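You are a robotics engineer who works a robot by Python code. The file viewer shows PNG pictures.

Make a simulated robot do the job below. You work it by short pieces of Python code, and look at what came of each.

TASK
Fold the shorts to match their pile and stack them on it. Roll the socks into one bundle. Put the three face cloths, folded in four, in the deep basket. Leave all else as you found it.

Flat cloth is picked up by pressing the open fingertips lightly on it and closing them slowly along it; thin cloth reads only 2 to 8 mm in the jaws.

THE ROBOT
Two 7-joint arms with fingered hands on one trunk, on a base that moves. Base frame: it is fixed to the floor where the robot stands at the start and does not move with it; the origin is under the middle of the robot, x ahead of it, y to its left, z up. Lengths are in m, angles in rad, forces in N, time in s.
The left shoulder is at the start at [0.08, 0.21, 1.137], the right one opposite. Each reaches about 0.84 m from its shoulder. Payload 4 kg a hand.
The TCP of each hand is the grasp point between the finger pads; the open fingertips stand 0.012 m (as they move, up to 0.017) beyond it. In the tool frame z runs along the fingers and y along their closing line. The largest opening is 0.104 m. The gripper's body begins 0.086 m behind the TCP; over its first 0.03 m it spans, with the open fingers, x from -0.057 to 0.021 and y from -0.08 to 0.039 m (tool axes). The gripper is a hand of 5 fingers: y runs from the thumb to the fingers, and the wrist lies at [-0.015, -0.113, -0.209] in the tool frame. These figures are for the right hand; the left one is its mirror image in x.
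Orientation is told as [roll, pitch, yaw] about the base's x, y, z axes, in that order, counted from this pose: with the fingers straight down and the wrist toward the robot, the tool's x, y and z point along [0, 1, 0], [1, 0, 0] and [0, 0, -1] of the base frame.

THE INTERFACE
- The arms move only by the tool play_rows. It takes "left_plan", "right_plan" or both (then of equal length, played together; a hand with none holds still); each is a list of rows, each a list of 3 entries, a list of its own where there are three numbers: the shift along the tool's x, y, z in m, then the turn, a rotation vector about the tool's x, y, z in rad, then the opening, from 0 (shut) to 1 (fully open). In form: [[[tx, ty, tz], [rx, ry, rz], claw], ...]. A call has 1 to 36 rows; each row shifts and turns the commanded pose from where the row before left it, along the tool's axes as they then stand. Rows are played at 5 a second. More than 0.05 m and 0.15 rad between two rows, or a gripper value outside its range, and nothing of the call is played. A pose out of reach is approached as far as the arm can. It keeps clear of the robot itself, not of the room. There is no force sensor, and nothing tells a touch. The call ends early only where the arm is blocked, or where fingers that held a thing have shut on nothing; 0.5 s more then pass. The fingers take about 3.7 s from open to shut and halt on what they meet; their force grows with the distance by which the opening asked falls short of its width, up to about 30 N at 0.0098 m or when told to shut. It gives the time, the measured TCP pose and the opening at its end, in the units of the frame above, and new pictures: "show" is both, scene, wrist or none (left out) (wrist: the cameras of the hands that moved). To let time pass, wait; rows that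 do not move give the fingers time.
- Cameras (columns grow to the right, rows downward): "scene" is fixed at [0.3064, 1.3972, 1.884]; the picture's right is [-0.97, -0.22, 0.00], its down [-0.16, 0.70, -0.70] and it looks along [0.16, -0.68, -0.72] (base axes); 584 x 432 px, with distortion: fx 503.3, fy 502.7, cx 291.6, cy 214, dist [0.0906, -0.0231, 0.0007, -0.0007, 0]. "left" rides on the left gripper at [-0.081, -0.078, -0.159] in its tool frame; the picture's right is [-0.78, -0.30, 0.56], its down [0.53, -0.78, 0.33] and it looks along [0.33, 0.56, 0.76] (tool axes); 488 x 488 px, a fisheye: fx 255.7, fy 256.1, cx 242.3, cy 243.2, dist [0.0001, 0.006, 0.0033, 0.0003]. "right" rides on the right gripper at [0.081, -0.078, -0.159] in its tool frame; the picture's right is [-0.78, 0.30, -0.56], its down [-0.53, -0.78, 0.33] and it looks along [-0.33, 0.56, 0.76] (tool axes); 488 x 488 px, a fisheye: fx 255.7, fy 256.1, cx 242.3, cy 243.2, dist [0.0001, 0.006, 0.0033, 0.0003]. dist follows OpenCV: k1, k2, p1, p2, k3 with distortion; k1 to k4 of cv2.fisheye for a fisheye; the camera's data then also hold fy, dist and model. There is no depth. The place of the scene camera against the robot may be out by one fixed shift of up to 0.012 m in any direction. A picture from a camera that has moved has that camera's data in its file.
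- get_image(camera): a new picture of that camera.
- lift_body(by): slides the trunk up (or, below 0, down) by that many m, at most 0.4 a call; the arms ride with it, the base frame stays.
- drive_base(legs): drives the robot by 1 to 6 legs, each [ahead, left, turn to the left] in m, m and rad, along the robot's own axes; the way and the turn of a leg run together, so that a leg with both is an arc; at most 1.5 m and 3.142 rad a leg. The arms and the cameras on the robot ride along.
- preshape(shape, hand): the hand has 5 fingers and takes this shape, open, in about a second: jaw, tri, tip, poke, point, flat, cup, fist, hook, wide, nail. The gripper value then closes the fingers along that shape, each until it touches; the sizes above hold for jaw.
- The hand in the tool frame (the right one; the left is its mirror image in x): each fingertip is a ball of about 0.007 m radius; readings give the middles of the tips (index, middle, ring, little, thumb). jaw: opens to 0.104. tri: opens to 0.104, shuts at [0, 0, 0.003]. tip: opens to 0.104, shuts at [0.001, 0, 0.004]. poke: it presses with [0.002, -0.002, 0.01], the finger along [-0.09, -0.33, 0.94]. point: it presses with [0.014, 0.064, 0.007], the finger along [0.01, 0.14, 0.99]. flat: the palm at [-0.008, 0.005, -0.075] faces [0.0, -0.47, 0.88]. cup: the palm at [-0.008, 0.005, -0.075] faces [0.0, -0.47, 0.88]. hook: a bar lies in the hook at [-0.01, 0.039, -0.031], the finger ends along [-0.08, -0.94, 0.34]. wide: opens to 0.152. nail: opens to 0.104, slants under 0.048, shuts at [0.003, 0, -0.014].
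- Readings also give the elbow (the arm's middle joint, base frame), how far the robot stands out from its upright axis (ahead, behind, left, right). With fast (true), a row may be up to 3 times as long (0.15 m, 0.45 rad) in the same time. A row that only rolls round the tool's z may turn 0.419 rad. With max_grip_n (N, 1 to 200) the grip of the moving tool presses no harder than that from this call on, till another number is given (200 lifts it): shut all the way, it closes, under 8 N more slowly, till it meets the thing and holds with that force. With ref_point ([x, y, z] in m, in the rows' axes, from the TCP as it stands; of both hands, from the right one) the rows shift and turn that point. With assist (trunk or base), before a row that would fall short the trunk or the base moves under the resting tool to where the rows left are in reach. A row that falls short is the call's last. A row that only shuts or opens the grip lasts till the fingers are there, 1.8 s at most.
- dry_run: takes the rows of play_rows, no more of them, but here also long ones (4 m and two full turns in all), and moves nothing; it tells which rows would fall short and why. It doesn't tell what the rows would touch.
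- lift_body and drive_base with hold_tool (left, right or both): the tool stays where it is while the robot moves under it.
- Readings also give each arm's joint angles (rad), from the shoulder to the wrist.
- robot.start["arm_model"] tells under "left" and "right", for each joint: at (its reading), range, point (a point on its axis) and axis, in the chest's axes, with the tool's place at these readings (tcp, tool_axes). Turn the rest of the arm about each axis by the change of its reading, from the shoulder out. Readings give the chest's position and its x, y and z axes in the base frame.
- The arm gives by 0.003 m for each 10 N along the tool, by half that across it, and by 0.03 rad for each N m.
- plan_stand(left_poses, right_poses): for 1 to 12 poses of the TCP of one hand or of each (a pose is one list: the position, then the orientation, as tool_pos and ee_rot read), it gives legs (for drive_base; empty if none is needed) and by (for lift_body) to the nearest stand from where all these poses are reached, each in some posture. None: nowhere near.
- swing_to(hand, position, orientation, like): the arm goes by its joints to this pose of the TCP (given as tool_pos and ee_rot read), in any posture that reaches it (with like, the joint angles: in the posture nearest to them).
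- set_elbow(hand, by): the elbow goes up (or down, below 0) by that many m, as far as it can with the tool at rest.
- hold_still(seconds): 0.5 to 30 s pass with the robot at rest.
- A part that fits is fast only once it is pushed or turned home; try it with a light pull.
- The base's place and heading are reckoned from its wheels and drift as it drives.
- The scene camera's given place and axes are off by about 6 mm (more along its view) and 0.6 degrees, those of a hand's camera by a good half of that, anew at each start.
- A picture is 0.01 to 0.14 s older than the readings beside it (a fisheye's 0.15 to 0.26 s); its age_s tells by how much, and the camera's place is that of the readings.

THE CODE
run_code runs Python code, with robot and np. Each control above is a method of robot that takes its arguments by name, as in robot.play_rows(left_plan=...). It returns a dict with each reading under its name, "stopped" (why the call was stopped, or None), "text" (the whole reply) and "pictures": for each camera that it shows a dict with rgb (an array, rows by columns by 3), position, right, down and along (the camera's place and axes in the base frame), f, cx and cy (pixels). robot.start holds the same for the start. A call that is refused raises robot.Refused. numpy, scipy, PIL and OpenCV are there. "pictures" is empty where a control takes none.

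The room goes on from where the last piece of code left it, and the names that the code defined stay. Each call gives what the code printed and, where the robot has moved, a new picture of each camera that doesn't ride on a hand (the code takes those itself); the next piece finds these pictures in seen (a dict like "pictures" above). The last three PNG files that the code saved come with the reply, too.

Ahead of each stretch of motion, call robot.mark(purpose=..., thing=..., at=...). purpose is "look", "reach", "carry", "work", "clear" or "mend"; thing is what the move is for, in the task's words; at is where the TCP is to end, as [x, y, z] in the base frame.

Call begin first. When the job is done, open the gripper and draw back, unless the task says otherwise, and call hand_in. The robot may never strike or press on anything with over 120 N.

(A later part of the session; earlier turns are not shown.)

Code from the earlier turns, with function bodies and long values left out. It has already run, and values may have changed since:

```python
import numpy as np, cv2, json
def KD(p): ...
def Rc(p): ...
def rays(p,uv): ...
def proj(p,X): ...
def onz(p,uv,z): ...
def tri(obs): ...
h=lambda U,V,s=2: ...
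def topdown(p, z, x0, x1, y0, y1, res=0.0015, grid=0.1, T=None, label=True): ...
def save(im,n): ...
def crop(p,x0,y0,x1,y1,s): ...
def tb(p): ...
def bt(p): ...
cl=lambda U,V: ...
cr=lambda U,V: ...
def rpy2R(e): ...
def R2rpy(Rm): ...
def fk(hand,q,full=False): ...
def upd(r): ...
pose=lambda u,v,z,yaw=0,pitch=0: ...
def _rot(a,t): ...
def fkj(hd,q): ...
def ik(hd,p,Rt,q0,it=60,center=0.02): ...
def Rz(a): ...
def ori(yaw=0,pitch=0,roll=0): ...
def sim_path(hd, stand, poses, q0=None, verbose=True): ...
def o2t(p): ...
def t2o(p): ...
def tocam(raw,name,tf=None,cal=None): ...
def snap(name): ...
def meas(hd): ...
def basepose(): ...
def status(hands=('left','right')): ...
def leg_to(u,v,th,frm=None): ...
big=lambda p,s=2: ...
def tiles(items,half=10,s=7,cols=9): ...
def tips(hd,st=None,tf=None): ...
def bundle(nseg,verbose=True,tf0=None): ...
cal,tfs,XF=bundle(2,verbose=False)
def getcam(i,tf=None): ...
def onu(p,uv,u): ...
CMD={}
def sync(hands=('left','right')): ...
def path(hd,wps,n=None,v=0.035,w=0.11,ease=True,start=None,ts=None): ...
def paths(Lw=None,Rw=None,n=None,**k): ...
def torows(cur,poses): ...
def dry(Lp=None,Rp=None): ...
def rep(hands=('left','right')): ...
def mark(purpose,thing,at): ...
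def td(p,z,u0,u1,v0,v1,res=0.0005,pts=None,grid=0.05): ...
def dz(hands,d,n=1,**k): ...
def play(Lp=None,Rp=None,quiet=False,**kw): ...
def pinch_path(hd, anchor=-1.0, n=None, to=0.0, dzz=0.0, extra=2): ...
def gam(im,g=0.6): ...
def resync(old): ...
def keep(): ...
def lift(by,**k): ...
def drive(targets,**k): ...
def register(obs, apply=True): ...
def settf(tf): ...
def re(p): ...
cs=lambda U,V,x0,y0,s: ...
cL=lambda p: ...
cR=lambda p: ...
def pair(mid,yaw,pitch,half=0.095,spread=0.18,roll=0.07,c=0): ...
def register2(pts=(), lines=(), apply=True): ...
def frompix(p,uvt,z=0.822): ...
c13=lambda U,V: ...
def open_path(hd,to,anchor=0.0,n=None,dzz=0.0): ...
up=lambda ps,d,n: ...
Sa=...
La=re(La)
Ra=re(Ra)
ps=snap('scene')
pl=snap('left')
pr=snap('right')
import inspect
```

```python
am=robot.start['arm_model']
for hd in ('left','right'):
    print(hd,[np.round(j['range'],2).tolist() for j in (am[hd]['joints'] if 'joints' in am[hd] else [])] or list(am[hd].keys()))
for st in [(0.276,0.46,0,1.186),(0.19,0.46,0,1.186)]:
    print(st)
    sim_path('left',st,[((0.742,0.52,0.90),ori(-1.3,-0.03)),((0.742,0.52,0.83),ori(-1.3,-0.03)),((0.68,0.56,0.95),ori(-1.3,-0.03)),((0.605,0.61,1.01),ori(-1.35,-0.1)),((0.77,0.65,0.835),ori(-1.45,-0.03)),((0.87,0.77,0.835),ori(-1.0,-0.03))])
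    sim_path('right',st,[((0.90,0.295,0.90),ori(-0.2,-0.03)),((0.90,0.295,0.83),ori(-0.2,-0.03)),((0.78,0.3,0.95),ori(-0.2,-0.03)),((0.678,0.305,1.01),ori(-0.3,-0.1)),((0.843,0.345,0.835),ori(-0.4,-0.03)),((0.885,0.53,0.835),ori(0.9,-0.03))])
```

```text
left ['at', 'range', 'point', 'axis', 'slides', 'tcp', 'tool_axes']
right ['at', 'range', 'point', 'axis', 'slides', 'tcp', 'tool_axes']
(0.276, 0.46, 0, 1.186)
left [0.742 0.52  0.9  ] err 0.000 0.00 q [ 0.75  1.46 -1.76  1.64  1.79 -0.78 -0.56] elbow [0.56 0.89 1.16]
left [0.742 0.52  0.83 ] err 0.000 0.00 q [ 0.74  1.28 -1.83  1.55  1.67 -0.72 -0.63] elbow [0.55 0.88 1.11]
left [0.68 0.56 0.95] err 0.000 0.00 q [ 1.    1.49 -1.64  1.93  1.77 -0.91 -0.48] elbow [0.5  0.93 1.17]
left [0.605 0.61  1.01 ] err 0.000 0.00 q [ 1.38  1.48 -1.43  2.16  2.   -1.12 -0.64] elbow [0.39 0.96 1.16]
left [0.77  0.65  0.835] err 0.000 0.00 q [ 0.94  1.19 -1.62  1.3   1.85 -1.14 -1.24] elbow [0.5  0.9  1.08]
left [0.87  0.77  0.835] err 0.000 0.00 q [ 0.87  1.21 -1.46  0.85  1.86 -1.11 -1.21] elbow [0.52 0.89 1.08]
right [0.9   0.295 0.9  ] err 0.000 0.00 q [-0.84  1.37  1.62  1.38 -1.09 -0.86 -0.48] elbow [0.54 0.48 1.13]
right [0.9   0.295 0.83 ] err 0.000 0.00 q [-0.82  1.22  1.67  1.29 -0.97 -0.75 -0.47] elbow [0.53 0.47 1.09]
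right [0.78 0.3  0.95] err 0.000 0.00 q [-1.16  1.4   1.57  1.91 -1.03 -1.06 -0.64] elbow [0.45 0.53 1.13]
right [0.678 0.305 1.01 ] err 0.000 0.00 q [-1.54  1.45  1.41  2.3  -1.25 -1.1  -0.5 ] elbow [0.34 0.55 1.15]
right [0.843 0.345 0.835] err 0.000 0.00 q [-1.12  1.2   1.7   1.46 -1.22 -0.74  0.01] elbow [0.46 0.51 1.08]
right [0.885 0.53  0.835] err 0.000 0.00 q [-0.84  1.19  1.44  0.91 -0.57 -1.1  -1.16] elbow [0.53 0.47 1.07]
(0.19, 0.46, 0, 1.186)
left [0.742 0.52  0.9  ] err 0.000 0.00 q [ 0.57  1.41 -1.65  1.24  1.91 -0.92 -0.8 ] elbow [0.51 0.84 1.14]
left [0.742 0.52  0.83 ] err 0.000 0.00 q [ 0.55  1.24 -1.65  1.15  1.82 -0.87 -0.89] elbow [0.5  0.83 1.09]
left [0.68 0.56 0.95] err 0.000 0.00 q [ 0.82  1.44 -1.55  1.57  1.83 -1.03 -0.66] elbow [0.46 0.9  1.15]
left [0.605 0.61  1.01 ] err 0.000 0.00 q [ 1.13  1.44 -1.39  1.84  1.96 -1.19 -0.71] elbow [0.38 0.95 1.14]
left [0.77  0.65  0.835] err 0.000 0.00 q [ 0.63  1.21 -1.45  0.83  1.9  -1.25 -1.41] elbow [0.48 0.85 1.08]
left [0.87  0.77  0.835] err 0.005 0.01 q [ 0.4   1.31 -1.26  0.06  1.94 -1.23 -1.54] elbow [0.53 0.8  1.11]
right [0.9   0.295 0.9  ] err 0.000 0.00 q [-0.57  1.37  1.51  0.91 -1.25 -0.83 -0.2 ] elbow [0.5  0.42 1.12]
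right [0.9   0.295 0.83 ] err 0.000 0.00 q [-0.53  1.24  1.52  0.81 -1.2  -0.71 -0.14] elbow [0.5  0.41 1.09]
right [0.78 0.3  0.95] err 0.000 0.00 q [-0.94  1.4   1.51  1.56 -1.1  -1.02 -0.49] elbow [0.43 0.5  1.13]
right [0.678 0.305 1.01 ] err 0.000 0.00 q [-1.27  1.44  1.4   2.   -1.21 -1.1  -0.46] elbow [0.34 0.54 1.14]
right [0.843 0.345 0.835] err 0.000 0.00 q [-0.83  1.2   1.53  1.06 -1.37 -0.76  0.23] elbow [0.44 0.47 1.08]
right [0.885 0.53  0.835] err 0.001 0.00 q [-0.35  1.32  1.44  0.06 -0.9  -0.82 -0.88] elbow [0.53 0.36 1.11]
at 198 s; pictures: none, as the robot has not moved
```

```python
for hd in ('left','right'):
    print(hd,np.round(am[hd]['range'],2).tolist()); print(np.round(am[hd]['at'],2), np.round(am[hd]['axis'],2).tolist())
rng=np.random.default_rng(0)
def postures(hd,st,p,Rt,n=60):
    C=Rz(st[2]); o=np.array([st[0],st[1],st[3]]); rg=np.array(am[hd]['range']); out=[]
    for i in range(n):
        q0=rng.uniform(rg[:,0],rg[:,1]); q,e,er,pts=ik(hd,C.T@(np.array(p)-o),C.T@Rt,q0)
        if e<0.002 and er<0.02: out.append((np.round(C@pts[3]+o,2),np.round(q,2),round(float(np.min(np.minimum(q-rg[:,0],rg[:,1]-q))),2)))
    return sorted(out,key=lambda x:x[0][1])
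for o in postures('right',(0.276,0.46,0,1.186),(0.90,0.295,0.86),ori(-0.2,-0.03)): print(o)
```

```text
left [[-1.87, 1.87], [-1.15, 2.16], [-2.57, 2.57], [0.03, 2.57], [-2.86, 2.86], [-2.01, 2.01], [-3.0, 3.0]]
[ 1.63  0.98 -0.77  1.83  1.17 -1.75 -0.21] [[-0.0, -0.0, 1.0], [1.0, 0.06, 0.0], [0.05, -0.83, 0.55], [0.74, -0.34, -0.58], [-0.66, -0.21, -0.72], [0.17, -0.98, 0.12], [-0.6, -0.0, 0.8]]
right [[-1.87, 1.87], [-1.15, 2.16], [-2.57, 2.57], [0.03, 2.57], [-2.86, 2.86], [-2.01, 2.01], [-3.0, 3.0]]
[-1.43  1.02  0.81  1.81 -1.07 -1.69  0.05] [[0.0, 0.0, -1.0], [0.99, -0.14, 0.0], [0.12, 0.84, -0.52], [0.63, -0.48, -0.62], [0.72, 0.04, 0.7], [0.04, -1.0, 0.03], [0.6, 0.0, -0.8]]
(array([0.58, 0.08, 1.1 ]), array([ 0.57,  1.26, -1.63,  1.34, -2.48,  1.13, -1.96]), 0.38)
(array([0.61, 0.09, 1.18]), array([ 0.51,  1.53, -1.97,  1.34,  0.89, -0.93,  1.41]), 0.6)
(array([0.55, 0.12, 0.99]), array([ 0.49,  0.91, -1.12,  1.34, -2.83,  1.3 , -2.3 ]), 0.04)
(array([0.62, 0.12, 1.24]), array([ 0.41,  1.7 , -2.23,  1.34,  1.05, -0.77,  1.56]), 0.34)
(array([0.55, 0.12, 1.  ]), array([ 0.51,  0.94, -1.17,  1.34,  0.35, -1.29,  0.87]), 0.72)
(array([0.62, 0.13, 1.26]), array([ 0.36,  1.76, -2.32,  1.34, -2.04,  0.7 , -1.53]), 0.24)
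(array([0.62, 0.13, 1.25]), array([ 0.37,  1.75, -2.31,  1.34,  1.09, -0.71,  1.6 ]), 0.25)
(array([0.54, 0.16, 0.97]), array([ 0.39,  0.79, -0.88,  1.34,  0.18, -1.33,  0.7 ]), 0.68)
(array([0.63, 0.16, 1.28]), array([ 0.28,  1.82, -2.47,  1.34, -1.97,  0.62, -1.47]), 0.1)
(array([0.63, 0.16, 1.28]), array([ 0.26,  1.85, -2.52,  1.34,  1.2 , -0.58,  1.7 ]), 0.05)
(array([0.63, 0.17, 1.29]), array([ 0.24,  1.85, -2.54,  1.34, -1.94,  0.57, -1.43]), 0.03)
(array([0.63, 0.17, 1.29]), array([ 0.24,  1.85, -2.54,  1.34, -1.94,  0.57, -1.43]), 0.03)
(array([0.63, 0.17, 1.29]), array([ 0.24,  1.85, -2.54,  1.34, -1.94,  0.57, -1.43]), 0.03)
(array([0.63, 0.17, 1.29]), array([ 0.24,  1.85, -2.54,  1.34, -1.94,  0.57, -1.43]), 0.03)
(array([0.51, 0.3 , 0.93]), array([-0.32,  0.64,  0.29,  1.34,  2.82,  1.29, -2.94]), 0.05)
(array([0.51, 0.3 , 0.93]), array([-0.29,  0.64,  0.25,  1.34,  2.83,  1.3 , -2.92]), 0.03)
(array([0.51, 0.3 , 0.93]), array([-0.31,  0.64,  0.28,  1.34,  2.82,  1.3 , -2.93]), 0.04)
(array([0.51, 0.31, 0.93]), array([-0.32,  0.64,  0.3 ,  1.34,  2.81,  1.29, -2.94]), 0.05)
(array([0.51, 0.31, 0.93]), array([-0.33,  0.64,  0.31,  1.34, -0.33, -1.29,  0.2 ]), 0.71)
(array([0.51, 0.35, 0.95]), array([-0.53,  0.71,  0.65,  1.34, -0.47, -1.24,  0.06]), 0.77)
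(array([0.6 , 0.4 , 1.29]), array([-0.51,  1.85,  2.54,  1.34, -1.49, -0.17, -0.91]), 0.03)
(array([0.6 , 0.4 , 1.29]), array([-0.51,  1.85,  2.53,  1.34,  1.64,  0.17,  2.24]), 0.03)
(array([0.6 , 0.4 , 1.29]), array([-0.51,  1.85,  2.53,  1.34,  1.64,  0.17,  2.24]), 0.03)
(array([0.6 , 0.4 , 1.29]), array([-0.51,  1.85,  2.54,  1.34,  1.63,  0.17,  2.25]), 0.03)
(array([0.6 , 0.4 , 1.29]), array([-0.51,  1.85,  2.53,  1.34,  1.64,  0.17,  2.24]), 0.03)
(array([0.51, 0.4 , 0.97]), array([-0.69,  0.83,  0.96,  1.34, -0.62, -1.15, -0.09]), 0.85)
(array([0.6 , 0.4 , 1.29]), array([-0.51,  1.85,  2.54,  1.34,  1.62,  0.17,  2.25]), 0.03)
(array([0.6 , 0.4 , 1.29]), array([-0.51,  1.85,  2.53,  1.34,  1.64,  0.17,  2.24]), 0.03)
(array([0.6 , 0.4 , 1.29]), array([-0.51,  1.85,  2.53,  1.34,  1.65,  0.17,  2.23]), 0.03)
(array([0.51, 0.42, 1.  ]), array([-0.75,  0.91,  1.13,  1.34,  2.44,  1.09,  2.97]), 0.03)
(array([0.51, 0.42, 0.99]), array([-0.75,  0.91,  1.12,  1.34,  2.44,  1.1 ,  2.97]), 0.03)
(array([0.51, 0.42, 1.  ]), array([-0.76,  0.93,  1.16,  1.34,  2.42,  1.08,  2.95]), 0.05)
(array([0.51, 0.43, 1.01]), array([-0.78,  0.97,  1.23,  1.34,  2.38,  1.05,  2.91]), 0.09)
(array([0.51, 0.43, 1.01]), array([-0.78,  0.97,  1.22,  1.34, -0.76, -1.05, -0.22]), 0.95)
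(array([0.52, 0.45, 1.04]), array([-0.82,  1.09,  1.4 ,  1.34,  2.28,  0.96,  2.81]), 0.19)
(array([0.52, 0.46, 1.05]), array([-0.82,  1.09,  1.41,  1.34,  2.27,  0.96,  2.81]), 0.19)
(array([0.53, 0.47, 1.08]), array([-0.83,  1.2 ,  1.54,  1.34, -0.95, -0.88, -0.41]), 0.97)
(array([0.56, 0.47, 1.19]), array([-0.76,  1.56,  2.01,  1.34,  1.92,  0.54,  2.46]), 0.54)
(array([0.55, 0.48, 1.14]), array([-0.81,  1.41,  1.81,  1.34, -1.11, -0.69, -0.57]), 0.76)
at 198 s; pictures: none, as the robot has not moved
```

```python
sync()
mark('mend','socks',(0.905,0.293,0.87))
Lp,Rp=paths([((0.76,0.60,0.925),ori(-1.25,-0.08),0.42),((0.738,0.522,0.885),ori(-1.35,-0.025),0.42)],
            [((0.89,0.275,0.905),ori(0.05,-0.07),0.35),((0.908,0.293,0.878),ori(-0.2,-0.025),0.36)])
if dry(Lp,Rp): play(Lp,Rp)
ps=snap('scene'); pl=snap('left'); pr=snap('right')
save(big(ps,2),'a.png'); save(gam(big(pl,2),0.8),'b.png'); save(gam(big(pr,2),0.8),'c.png')
print(np.round(tips('left'),3)); print(np.round(tips('right'),3))
```

```text
DRY: every row is in reach
l t=200.9 p [0.7376 0.5222 0.8837] d(mm) [-0.4  0.2 -1.3] dR [-0.001 -0.     0.004] gap 0.0419 tipz [0.8742 0.8735 0.8775 0.8895 0.8723] elb [0.56 0.89 1.16]
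r t=200.9 p [0.9073 0.2933 0.8776] d(mm) [-0.7  0.3 -0.4] dR [-0.    -0.001 -0.005] gap 0.038 tipz [0.8672 0.8673 0.8707 0.8832 0.867 ] elb [0.54 0.47 1.11]
[[0.738 0.492 0.881]
 [0.754 0.497 0.881]
 [0.771 0.5   0.884]
 [0.786 0.501 0.897]
 [0.731 0.55  0.879]]
[[0.933 0.294 0.874]
 [0.931 0.278 0.874]
 [0.928 0.26  0.878]
 [0.925 0.245 0.89 ]
 [0.882 0.298 0.874]]
at 201 s; pictures: scene, a.png, b.png, c.png
```

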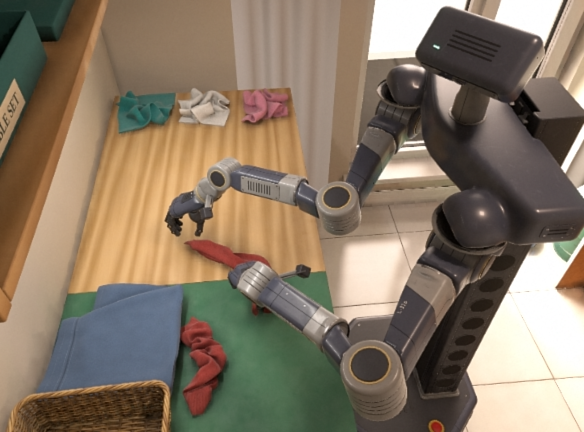

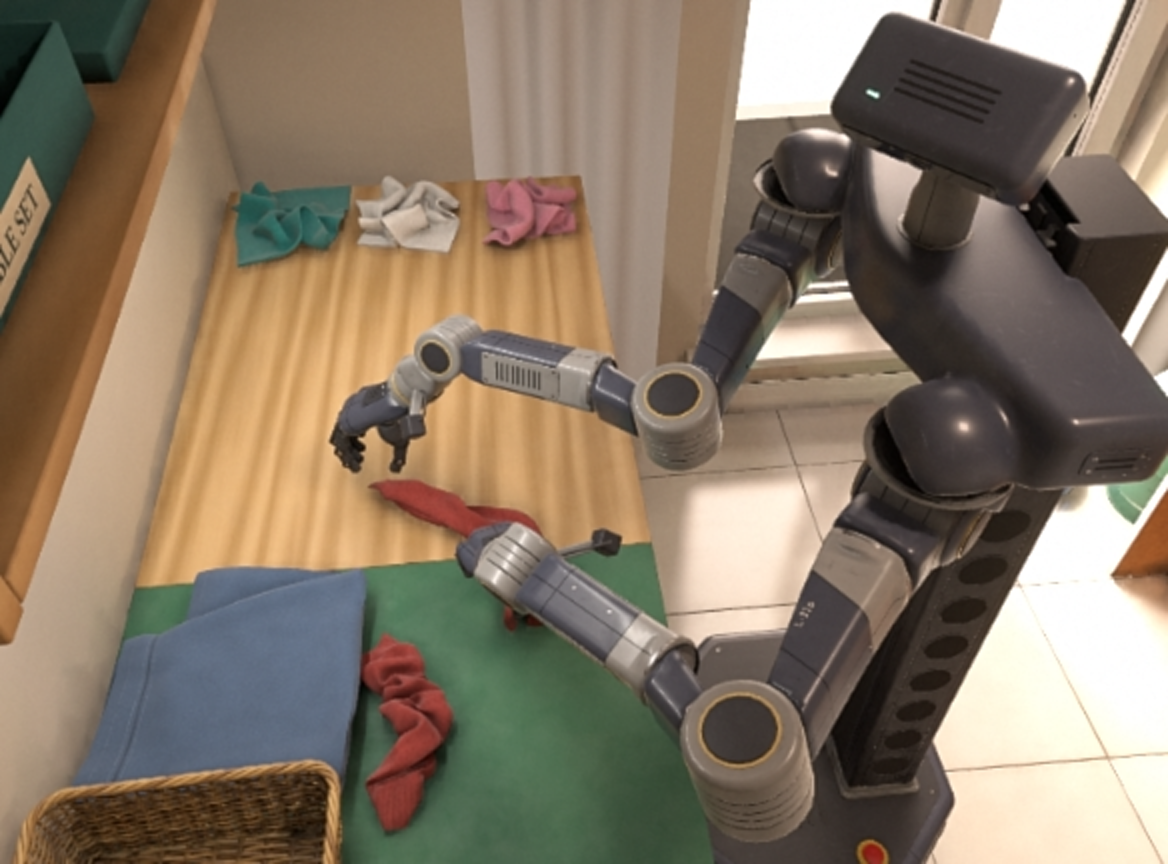

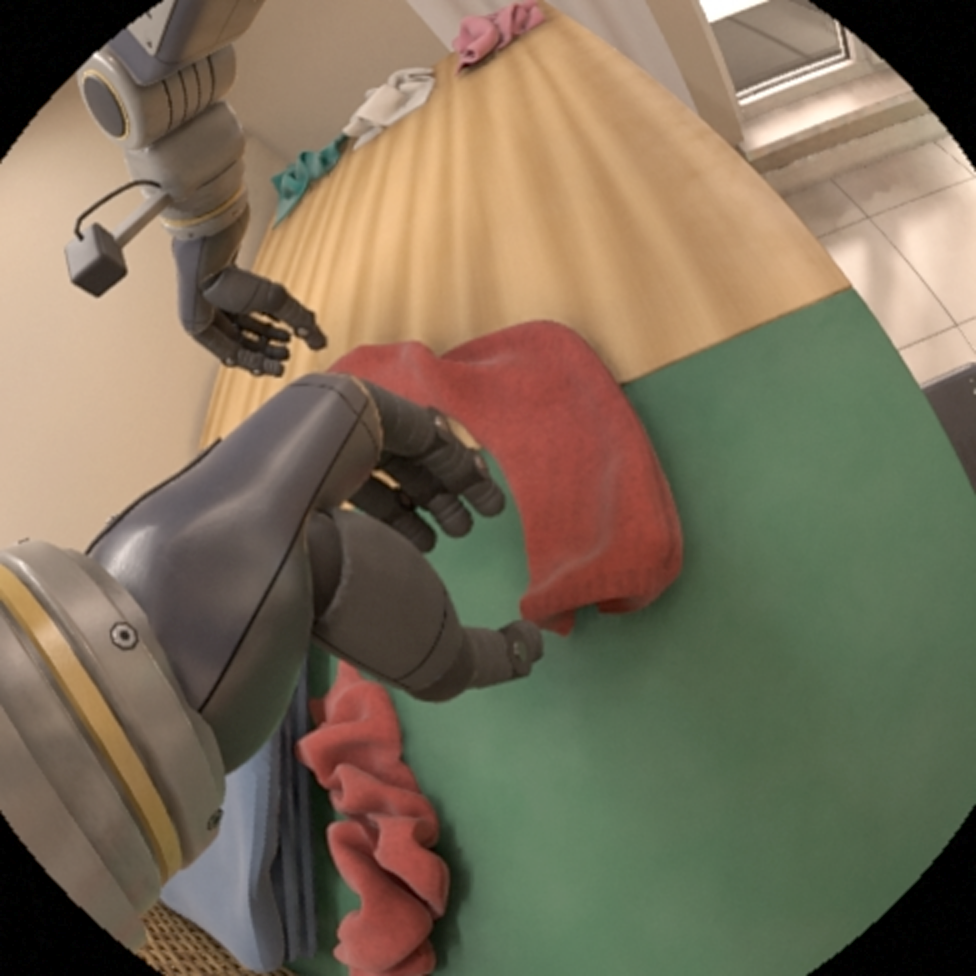

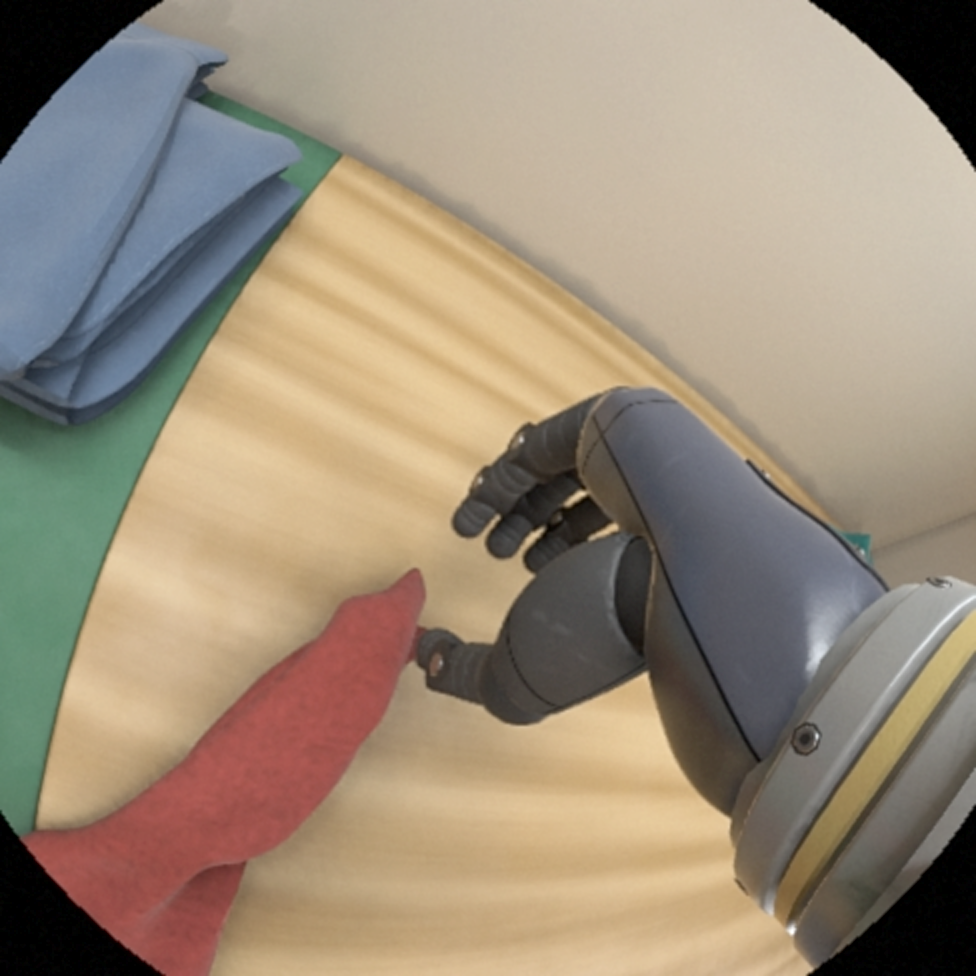

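```python
a=td(pr,0.835,0.82,0.97,0.22,0.37,0.0003,pts=tips('right')); b=td(pl,0.838,0.66,0.81,0.44,0.59,0.0003,pts=tips('left'))
save(gam(np.hstack([a,b]),0.8),'a.png')
save(gam(np.hstack([td(ps,0.83,0.78,0.96,0.48,0.82,0.0005),td(pl,0.83,0.78,0.96,0.48,0.82,0.0005)]),0.7),'b.png')
save(gam(crop(ps,165,305,245,425,8),0.7),'c.png')
```

```text
at 201 s; pictures: a.png, b.png, c.png
```

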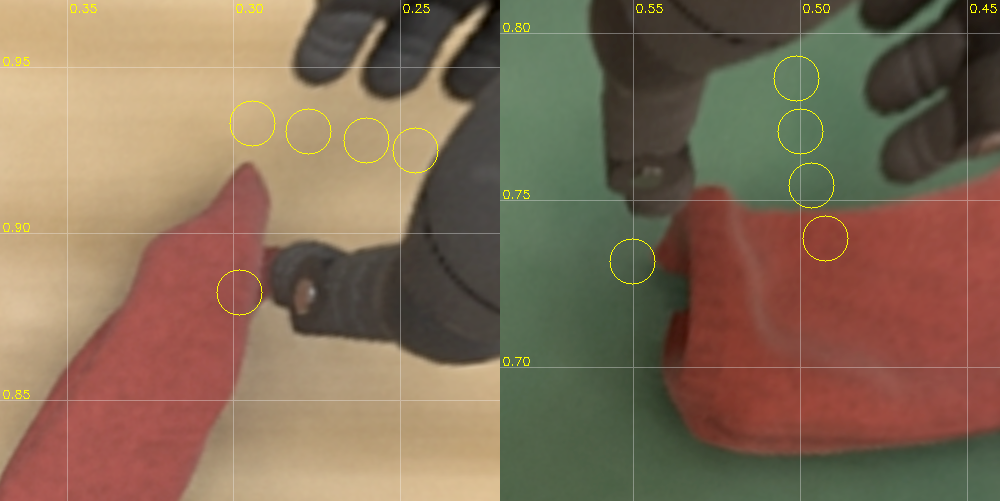

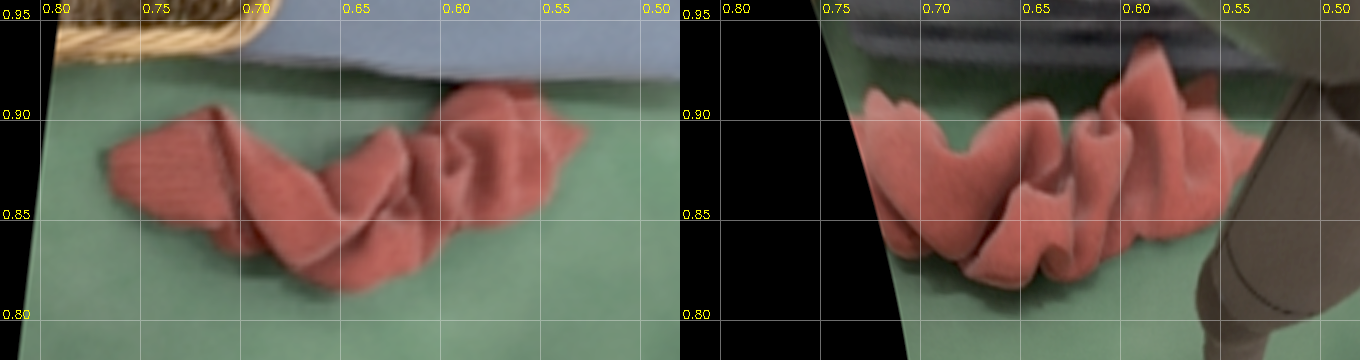

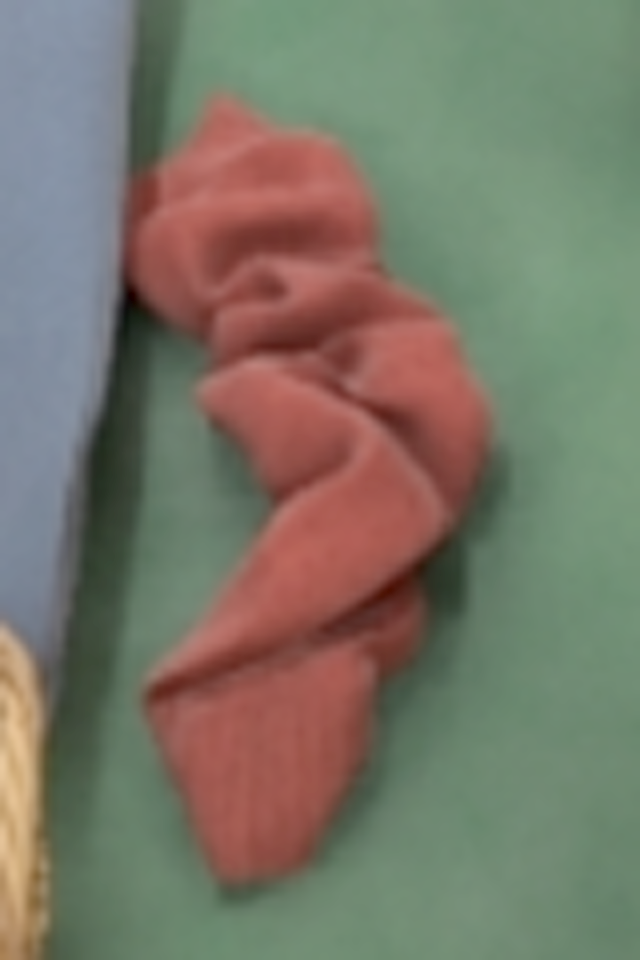

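```python
Lp,Rp=paths([((0.741,0.530,0.86),ori(-1.38,-0.025),0.42),((0.741,0.530,0.8305),None,0.42)],
            [((0.9175,0.298,0.857),ori(-0.2,0.05),0.35),((0.9175,0.298,0.8325),None,0.35)],n=6)
play(Lp,Rp)
Lp=pinch_path('left',0.0,n=10); Rp=pinch_path('right',-0.8,n=10)
play(Lp,Rp,max_grip_n=14)
Lp,Rp=paths([(CMD['left'][0]+[-0.01,0.005,0.05],None,0)],[(CMD['right'][0]+[-0.012,0,0.05],None,0)],n=4)
play(Lp,Rp)
ps=snap('scene'); pl=snap('left'); pr=snap('right')
save(gam(crop(ps,120,170,360,350,5),0.8),'a.png'); save(gam(big(pl,2),0.8),'b.png'); save(gam(big(pr,2),0.8),'c.png')
```

```text
l t=202.6 p [0.7407 0.5296 0.8326] d(mm) [-0.3 -0.4  2.1] dR [ 0.002  0.    -0.001] gap 0.0422 tipz [0.823  0.8224 0.8263 0.8383 0.8221] elb [0.56 0.88 1.12]
r t=202.6 p [0.9167 0.2979 0.8341] d(mm) [-0.8 -0.1  1.6] dR [-0.002  0.001 -0.003] gap 0.038 tipz [0.8218 0.8218 0.8252 0.8377 0.8255] elb [0.56 0.45 1.1 ]
l t=205.6 p [0.7407 0.5285 0.8326] d(mm) [-0.3 -1.5  2.1] dR [-0.003  0.001 -0.001] gap 0.0096 tipz [0.8222 0.8229 0.8257 0.8372 0.8267] elb [0.56 0.88 1.12]
r t=205.6 p [0.904  0.2998 0.8328] d(mm) [-1.3 -0.7  0.3] dR [-0.003  0.003 -0.003] gap 0.0102 tipz [0.8222 0.8219 0.8249 0.837  0.8261] elb [0.55 0.46 1.1 ]
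l t=206.9 p [0.7306 0.5351 0.8805] d(mm) [-0.4  0.1 -0. ] dR [ 0.004  0.001 -0.003] gap 0.005 tipz [0.8689 0.8704 0.8744 0.886  0.8735] elb [0.55 0.89 1.16]
r t=206.9 p [0.8923 0.3014 0.8825] d(mm) [-0.9  0.9 -0. ] dR [-0.003  0.003 -0.003] gap 0.0076 tipz [0.8716 0.8709 0.8752 0.8864 0.8758] elb [0.54 0.48 1.12]
at 207 s; pictures: scene, a.png, b.png, c.png
```

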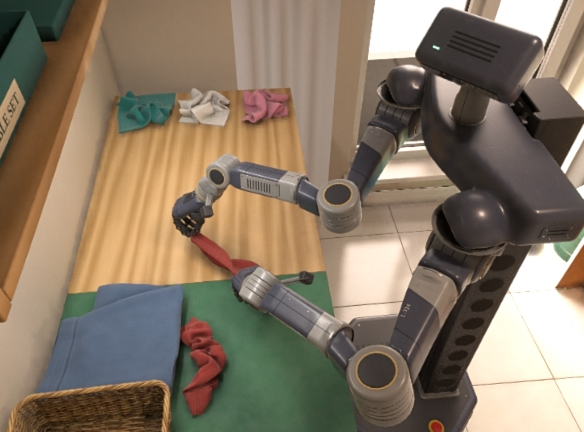

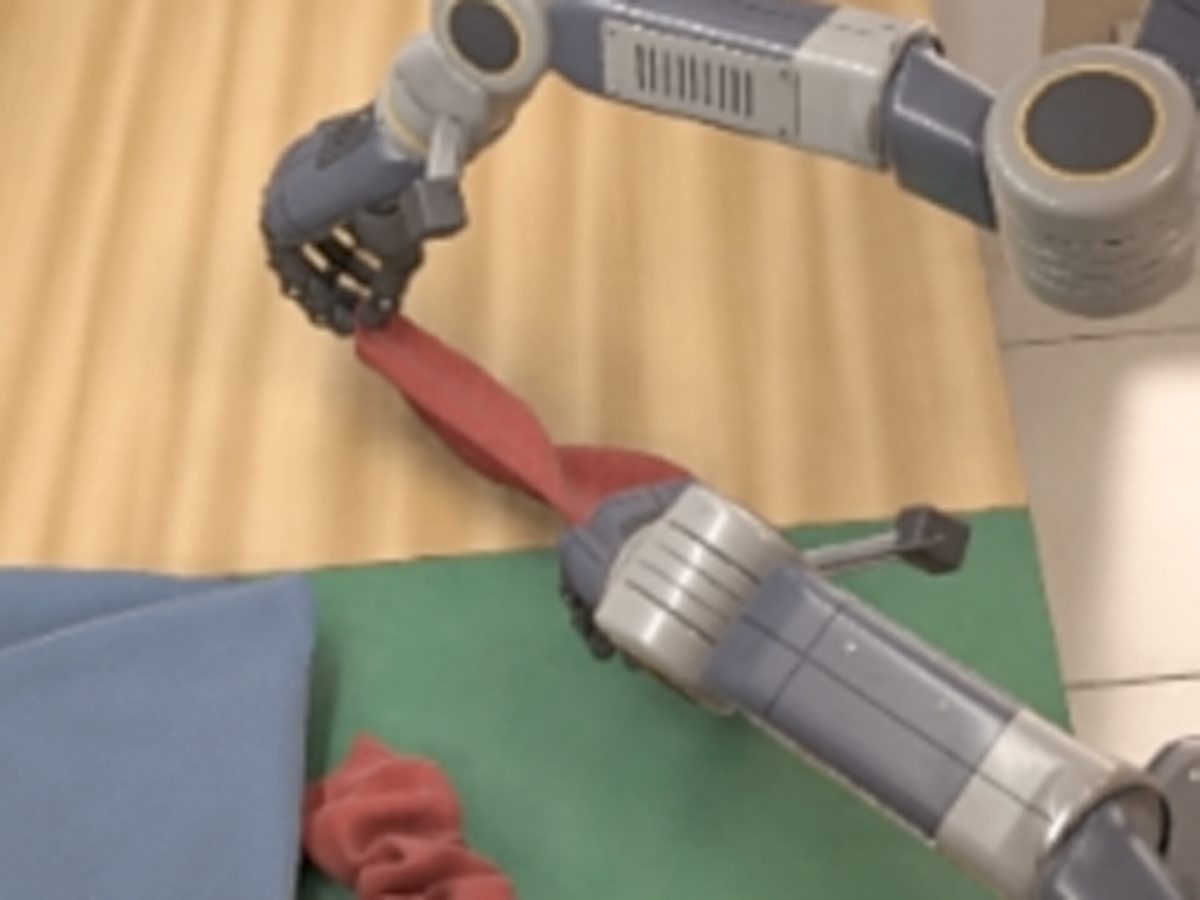

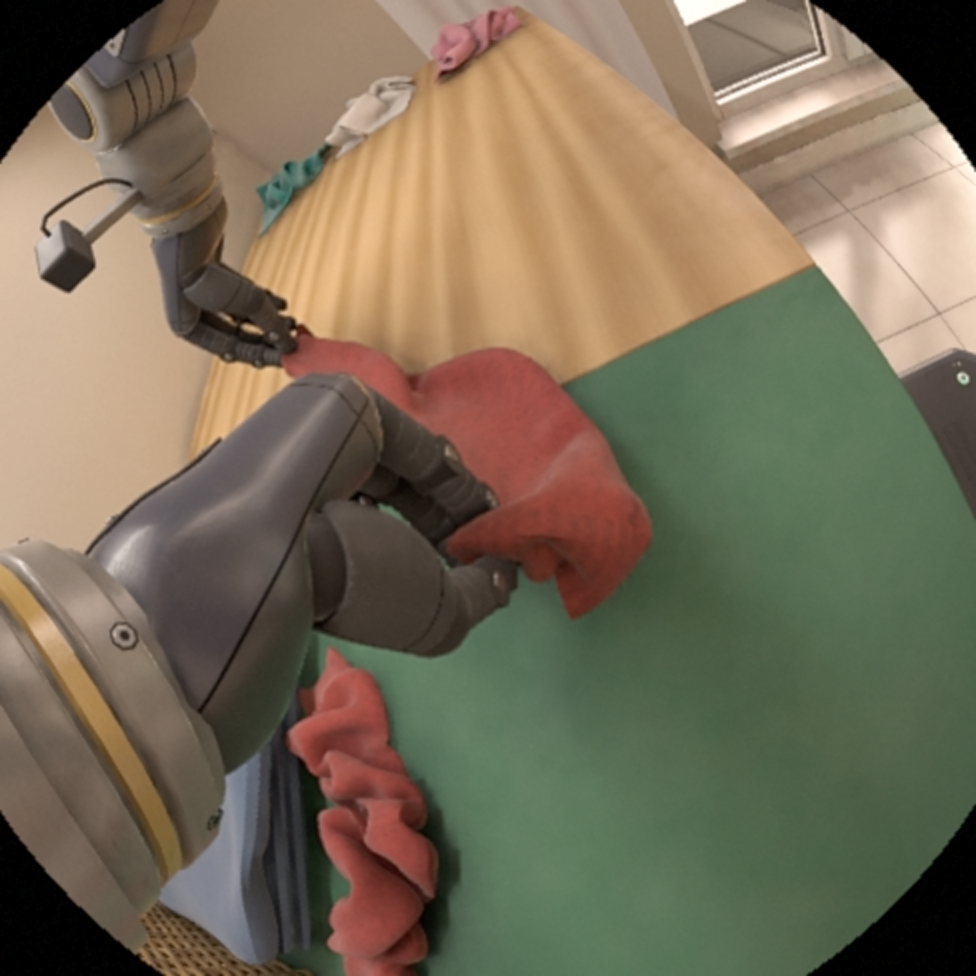

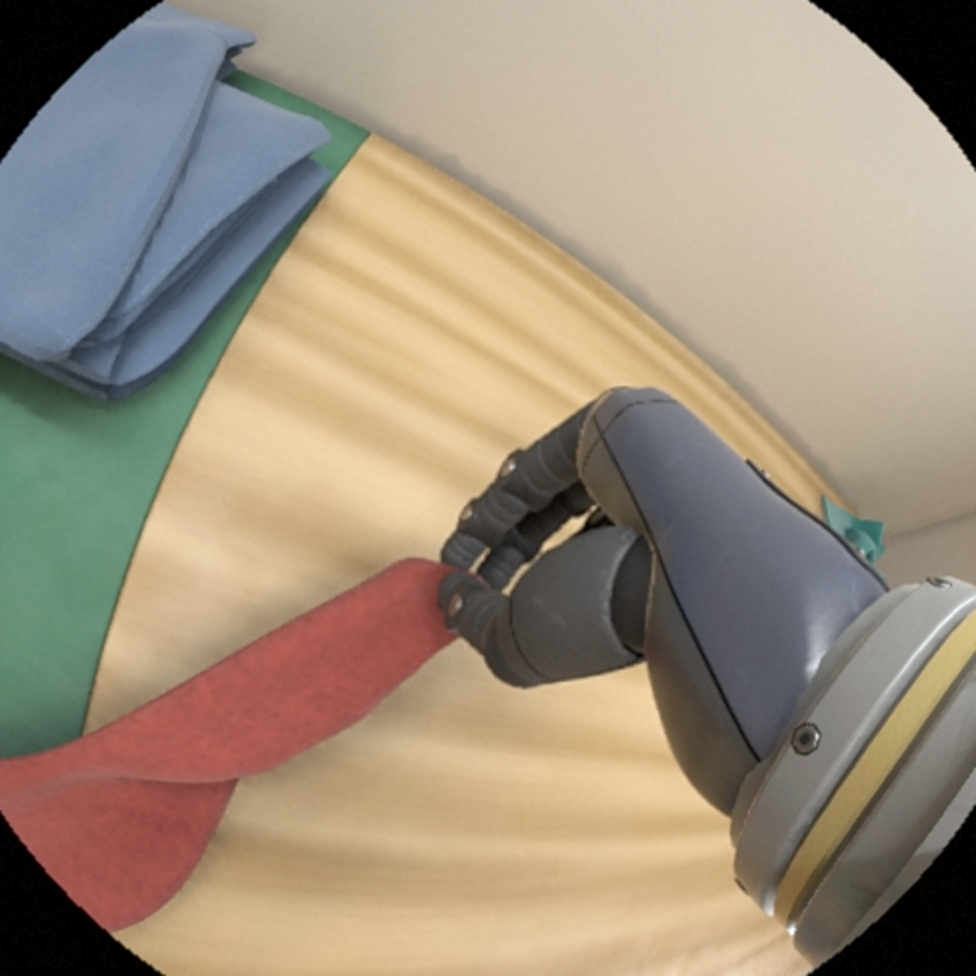

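```python
mark('mend','socks',(0.69,0.31,1.02))
Lp,Rp=paths([((0.68,0.565,0.96),ori(-1.36,-0.05),0),((0.625,0.605,1.02),ori(-1.33,-0.1),0)],
            [((0.80,0.295,0.96),ori(-0.2,-0.03,-0.05),0),((0.70,0.305,1.02),ori(-0.2,-0.1,-0.15),0)],n=12)
if dry(Lp,Rp): play(Lp,Rp)
ps=snap('scene'); pl=snap('left'); pr=snap('right')
save(gam(crop(ps,160,150,400,370,5),0.8),'a.png'); save(gam(big(pl,2),0.8),'b.png'); save(gam(big(pr,2),0.8),'c.png')
```

```text
DRY: every row is in reach
l t=209.9 p [0.6248 0.6045 1.0199] d(mm) [-0.2 -0.5 -0.1] dR [ 0.001 -0.002 -0.002] gap 0.005 tipz [1.0093 1.0104 1.0143 1.0259 1.0127] elb [0.41 0.96 1.21]
r t=209.9 p [0.699  0.3064 1.0205] d(mm) [-1.   1.4  0.5] dR [0.001 0.004 0.001] gap 0.0073 tipz [1.0105 1.012  1.0183 1.0324 1.0133] elb [0.36 0.55 1.15]
at 210 s; pictures: scene, a.png, b.png, c.png
```

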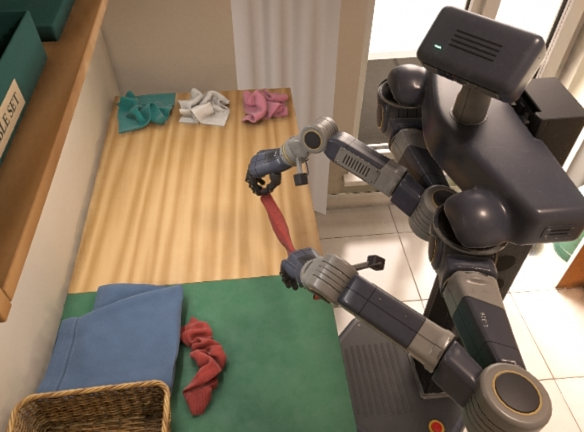

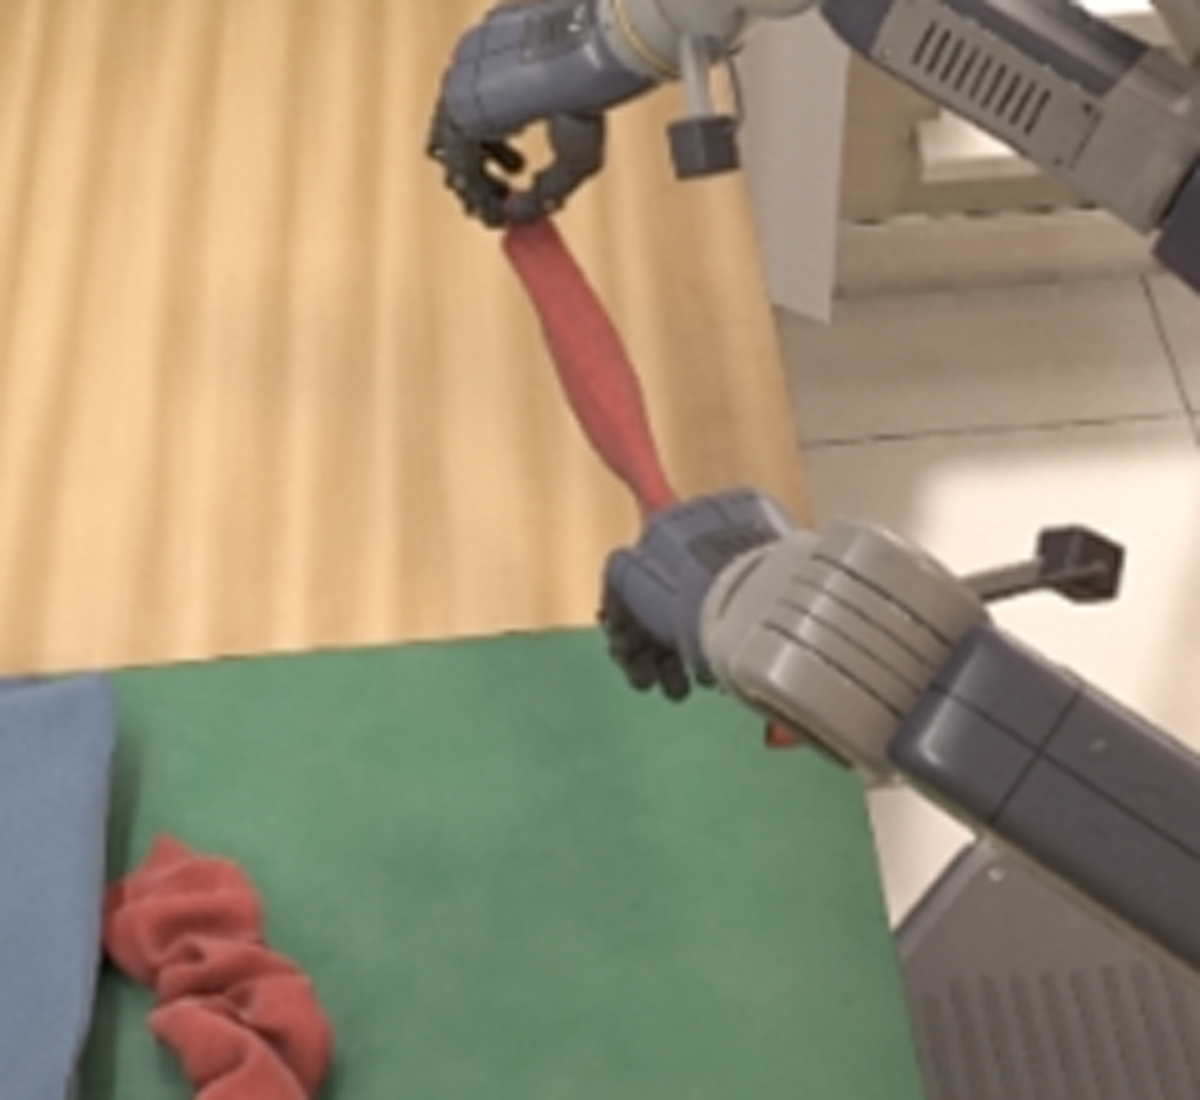

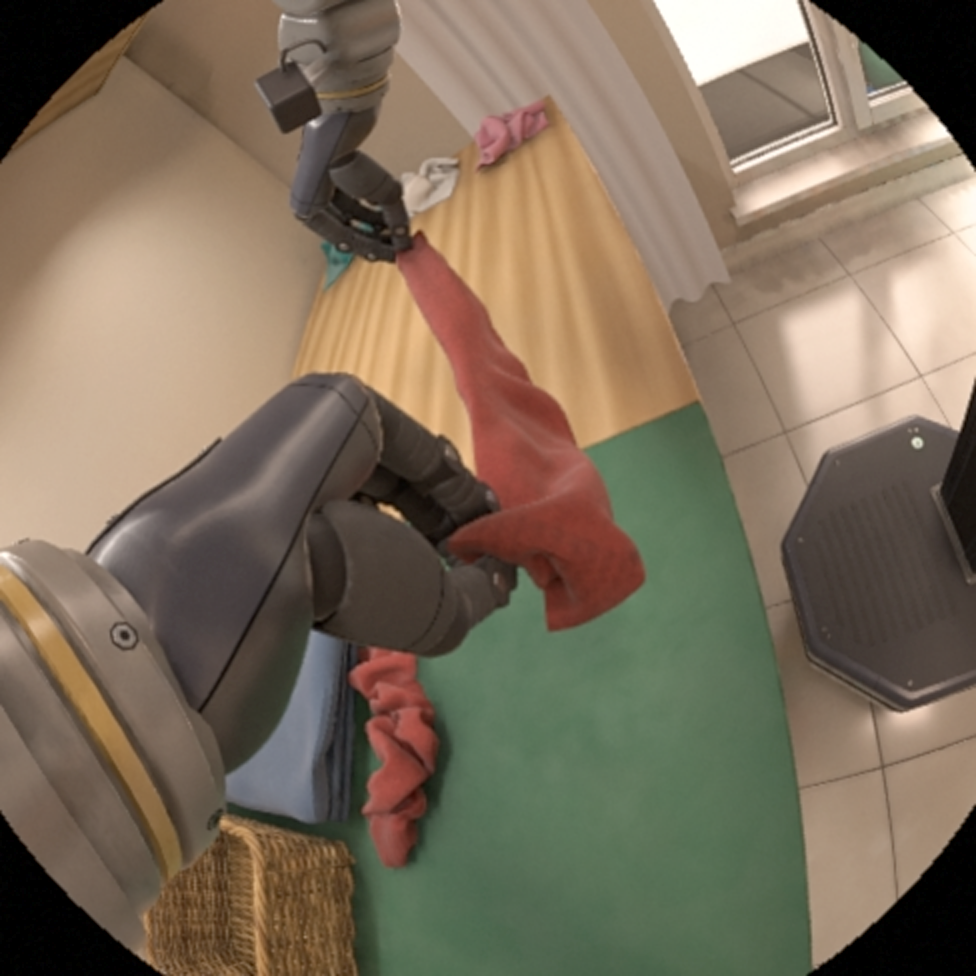

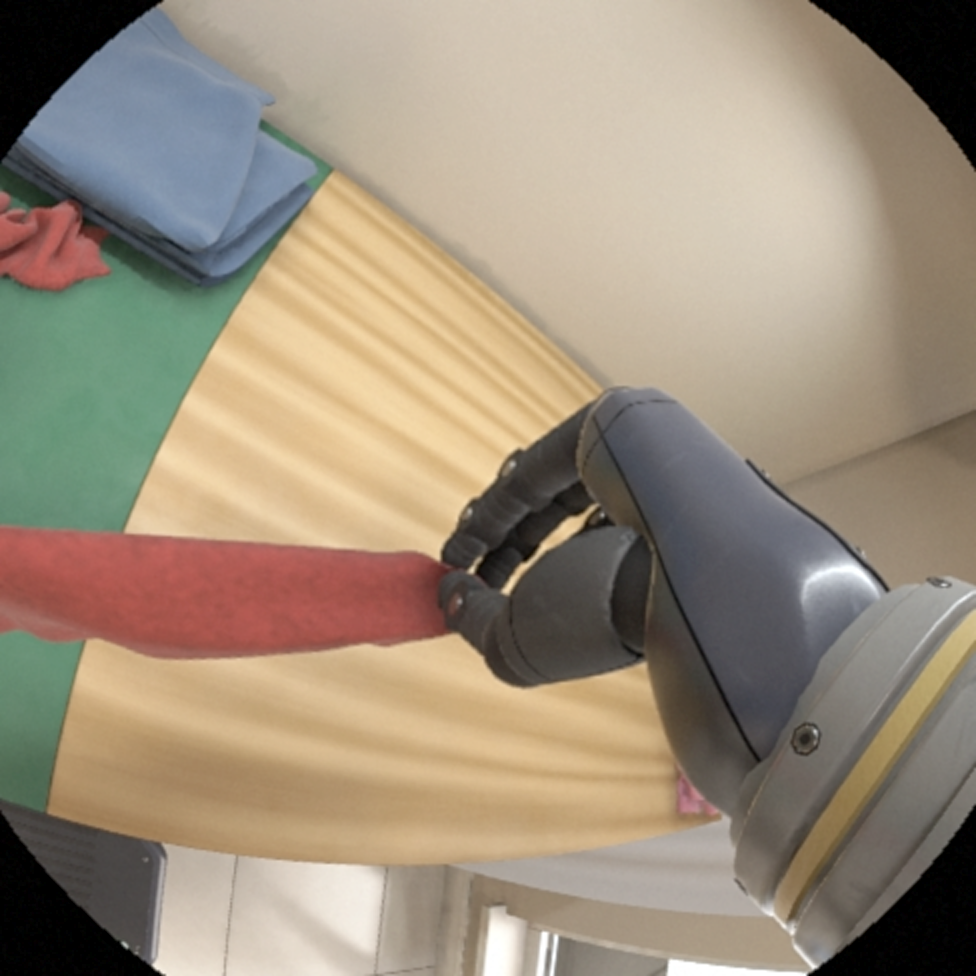

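```python
pl=snap('left'); pr=snap('right'); ps=snap('scene')
save(gam(crop(pl,170,90,330,330,5),0.6),'a.png'); save(gam(crop(pr,150,250,270,345,9),0.6),'b.png'); save(gam(crop(ps,240,165,320,270,9),0.6),'c.png')
```

```text
at 210 s; pictures: a.png, b.png, c.png
```

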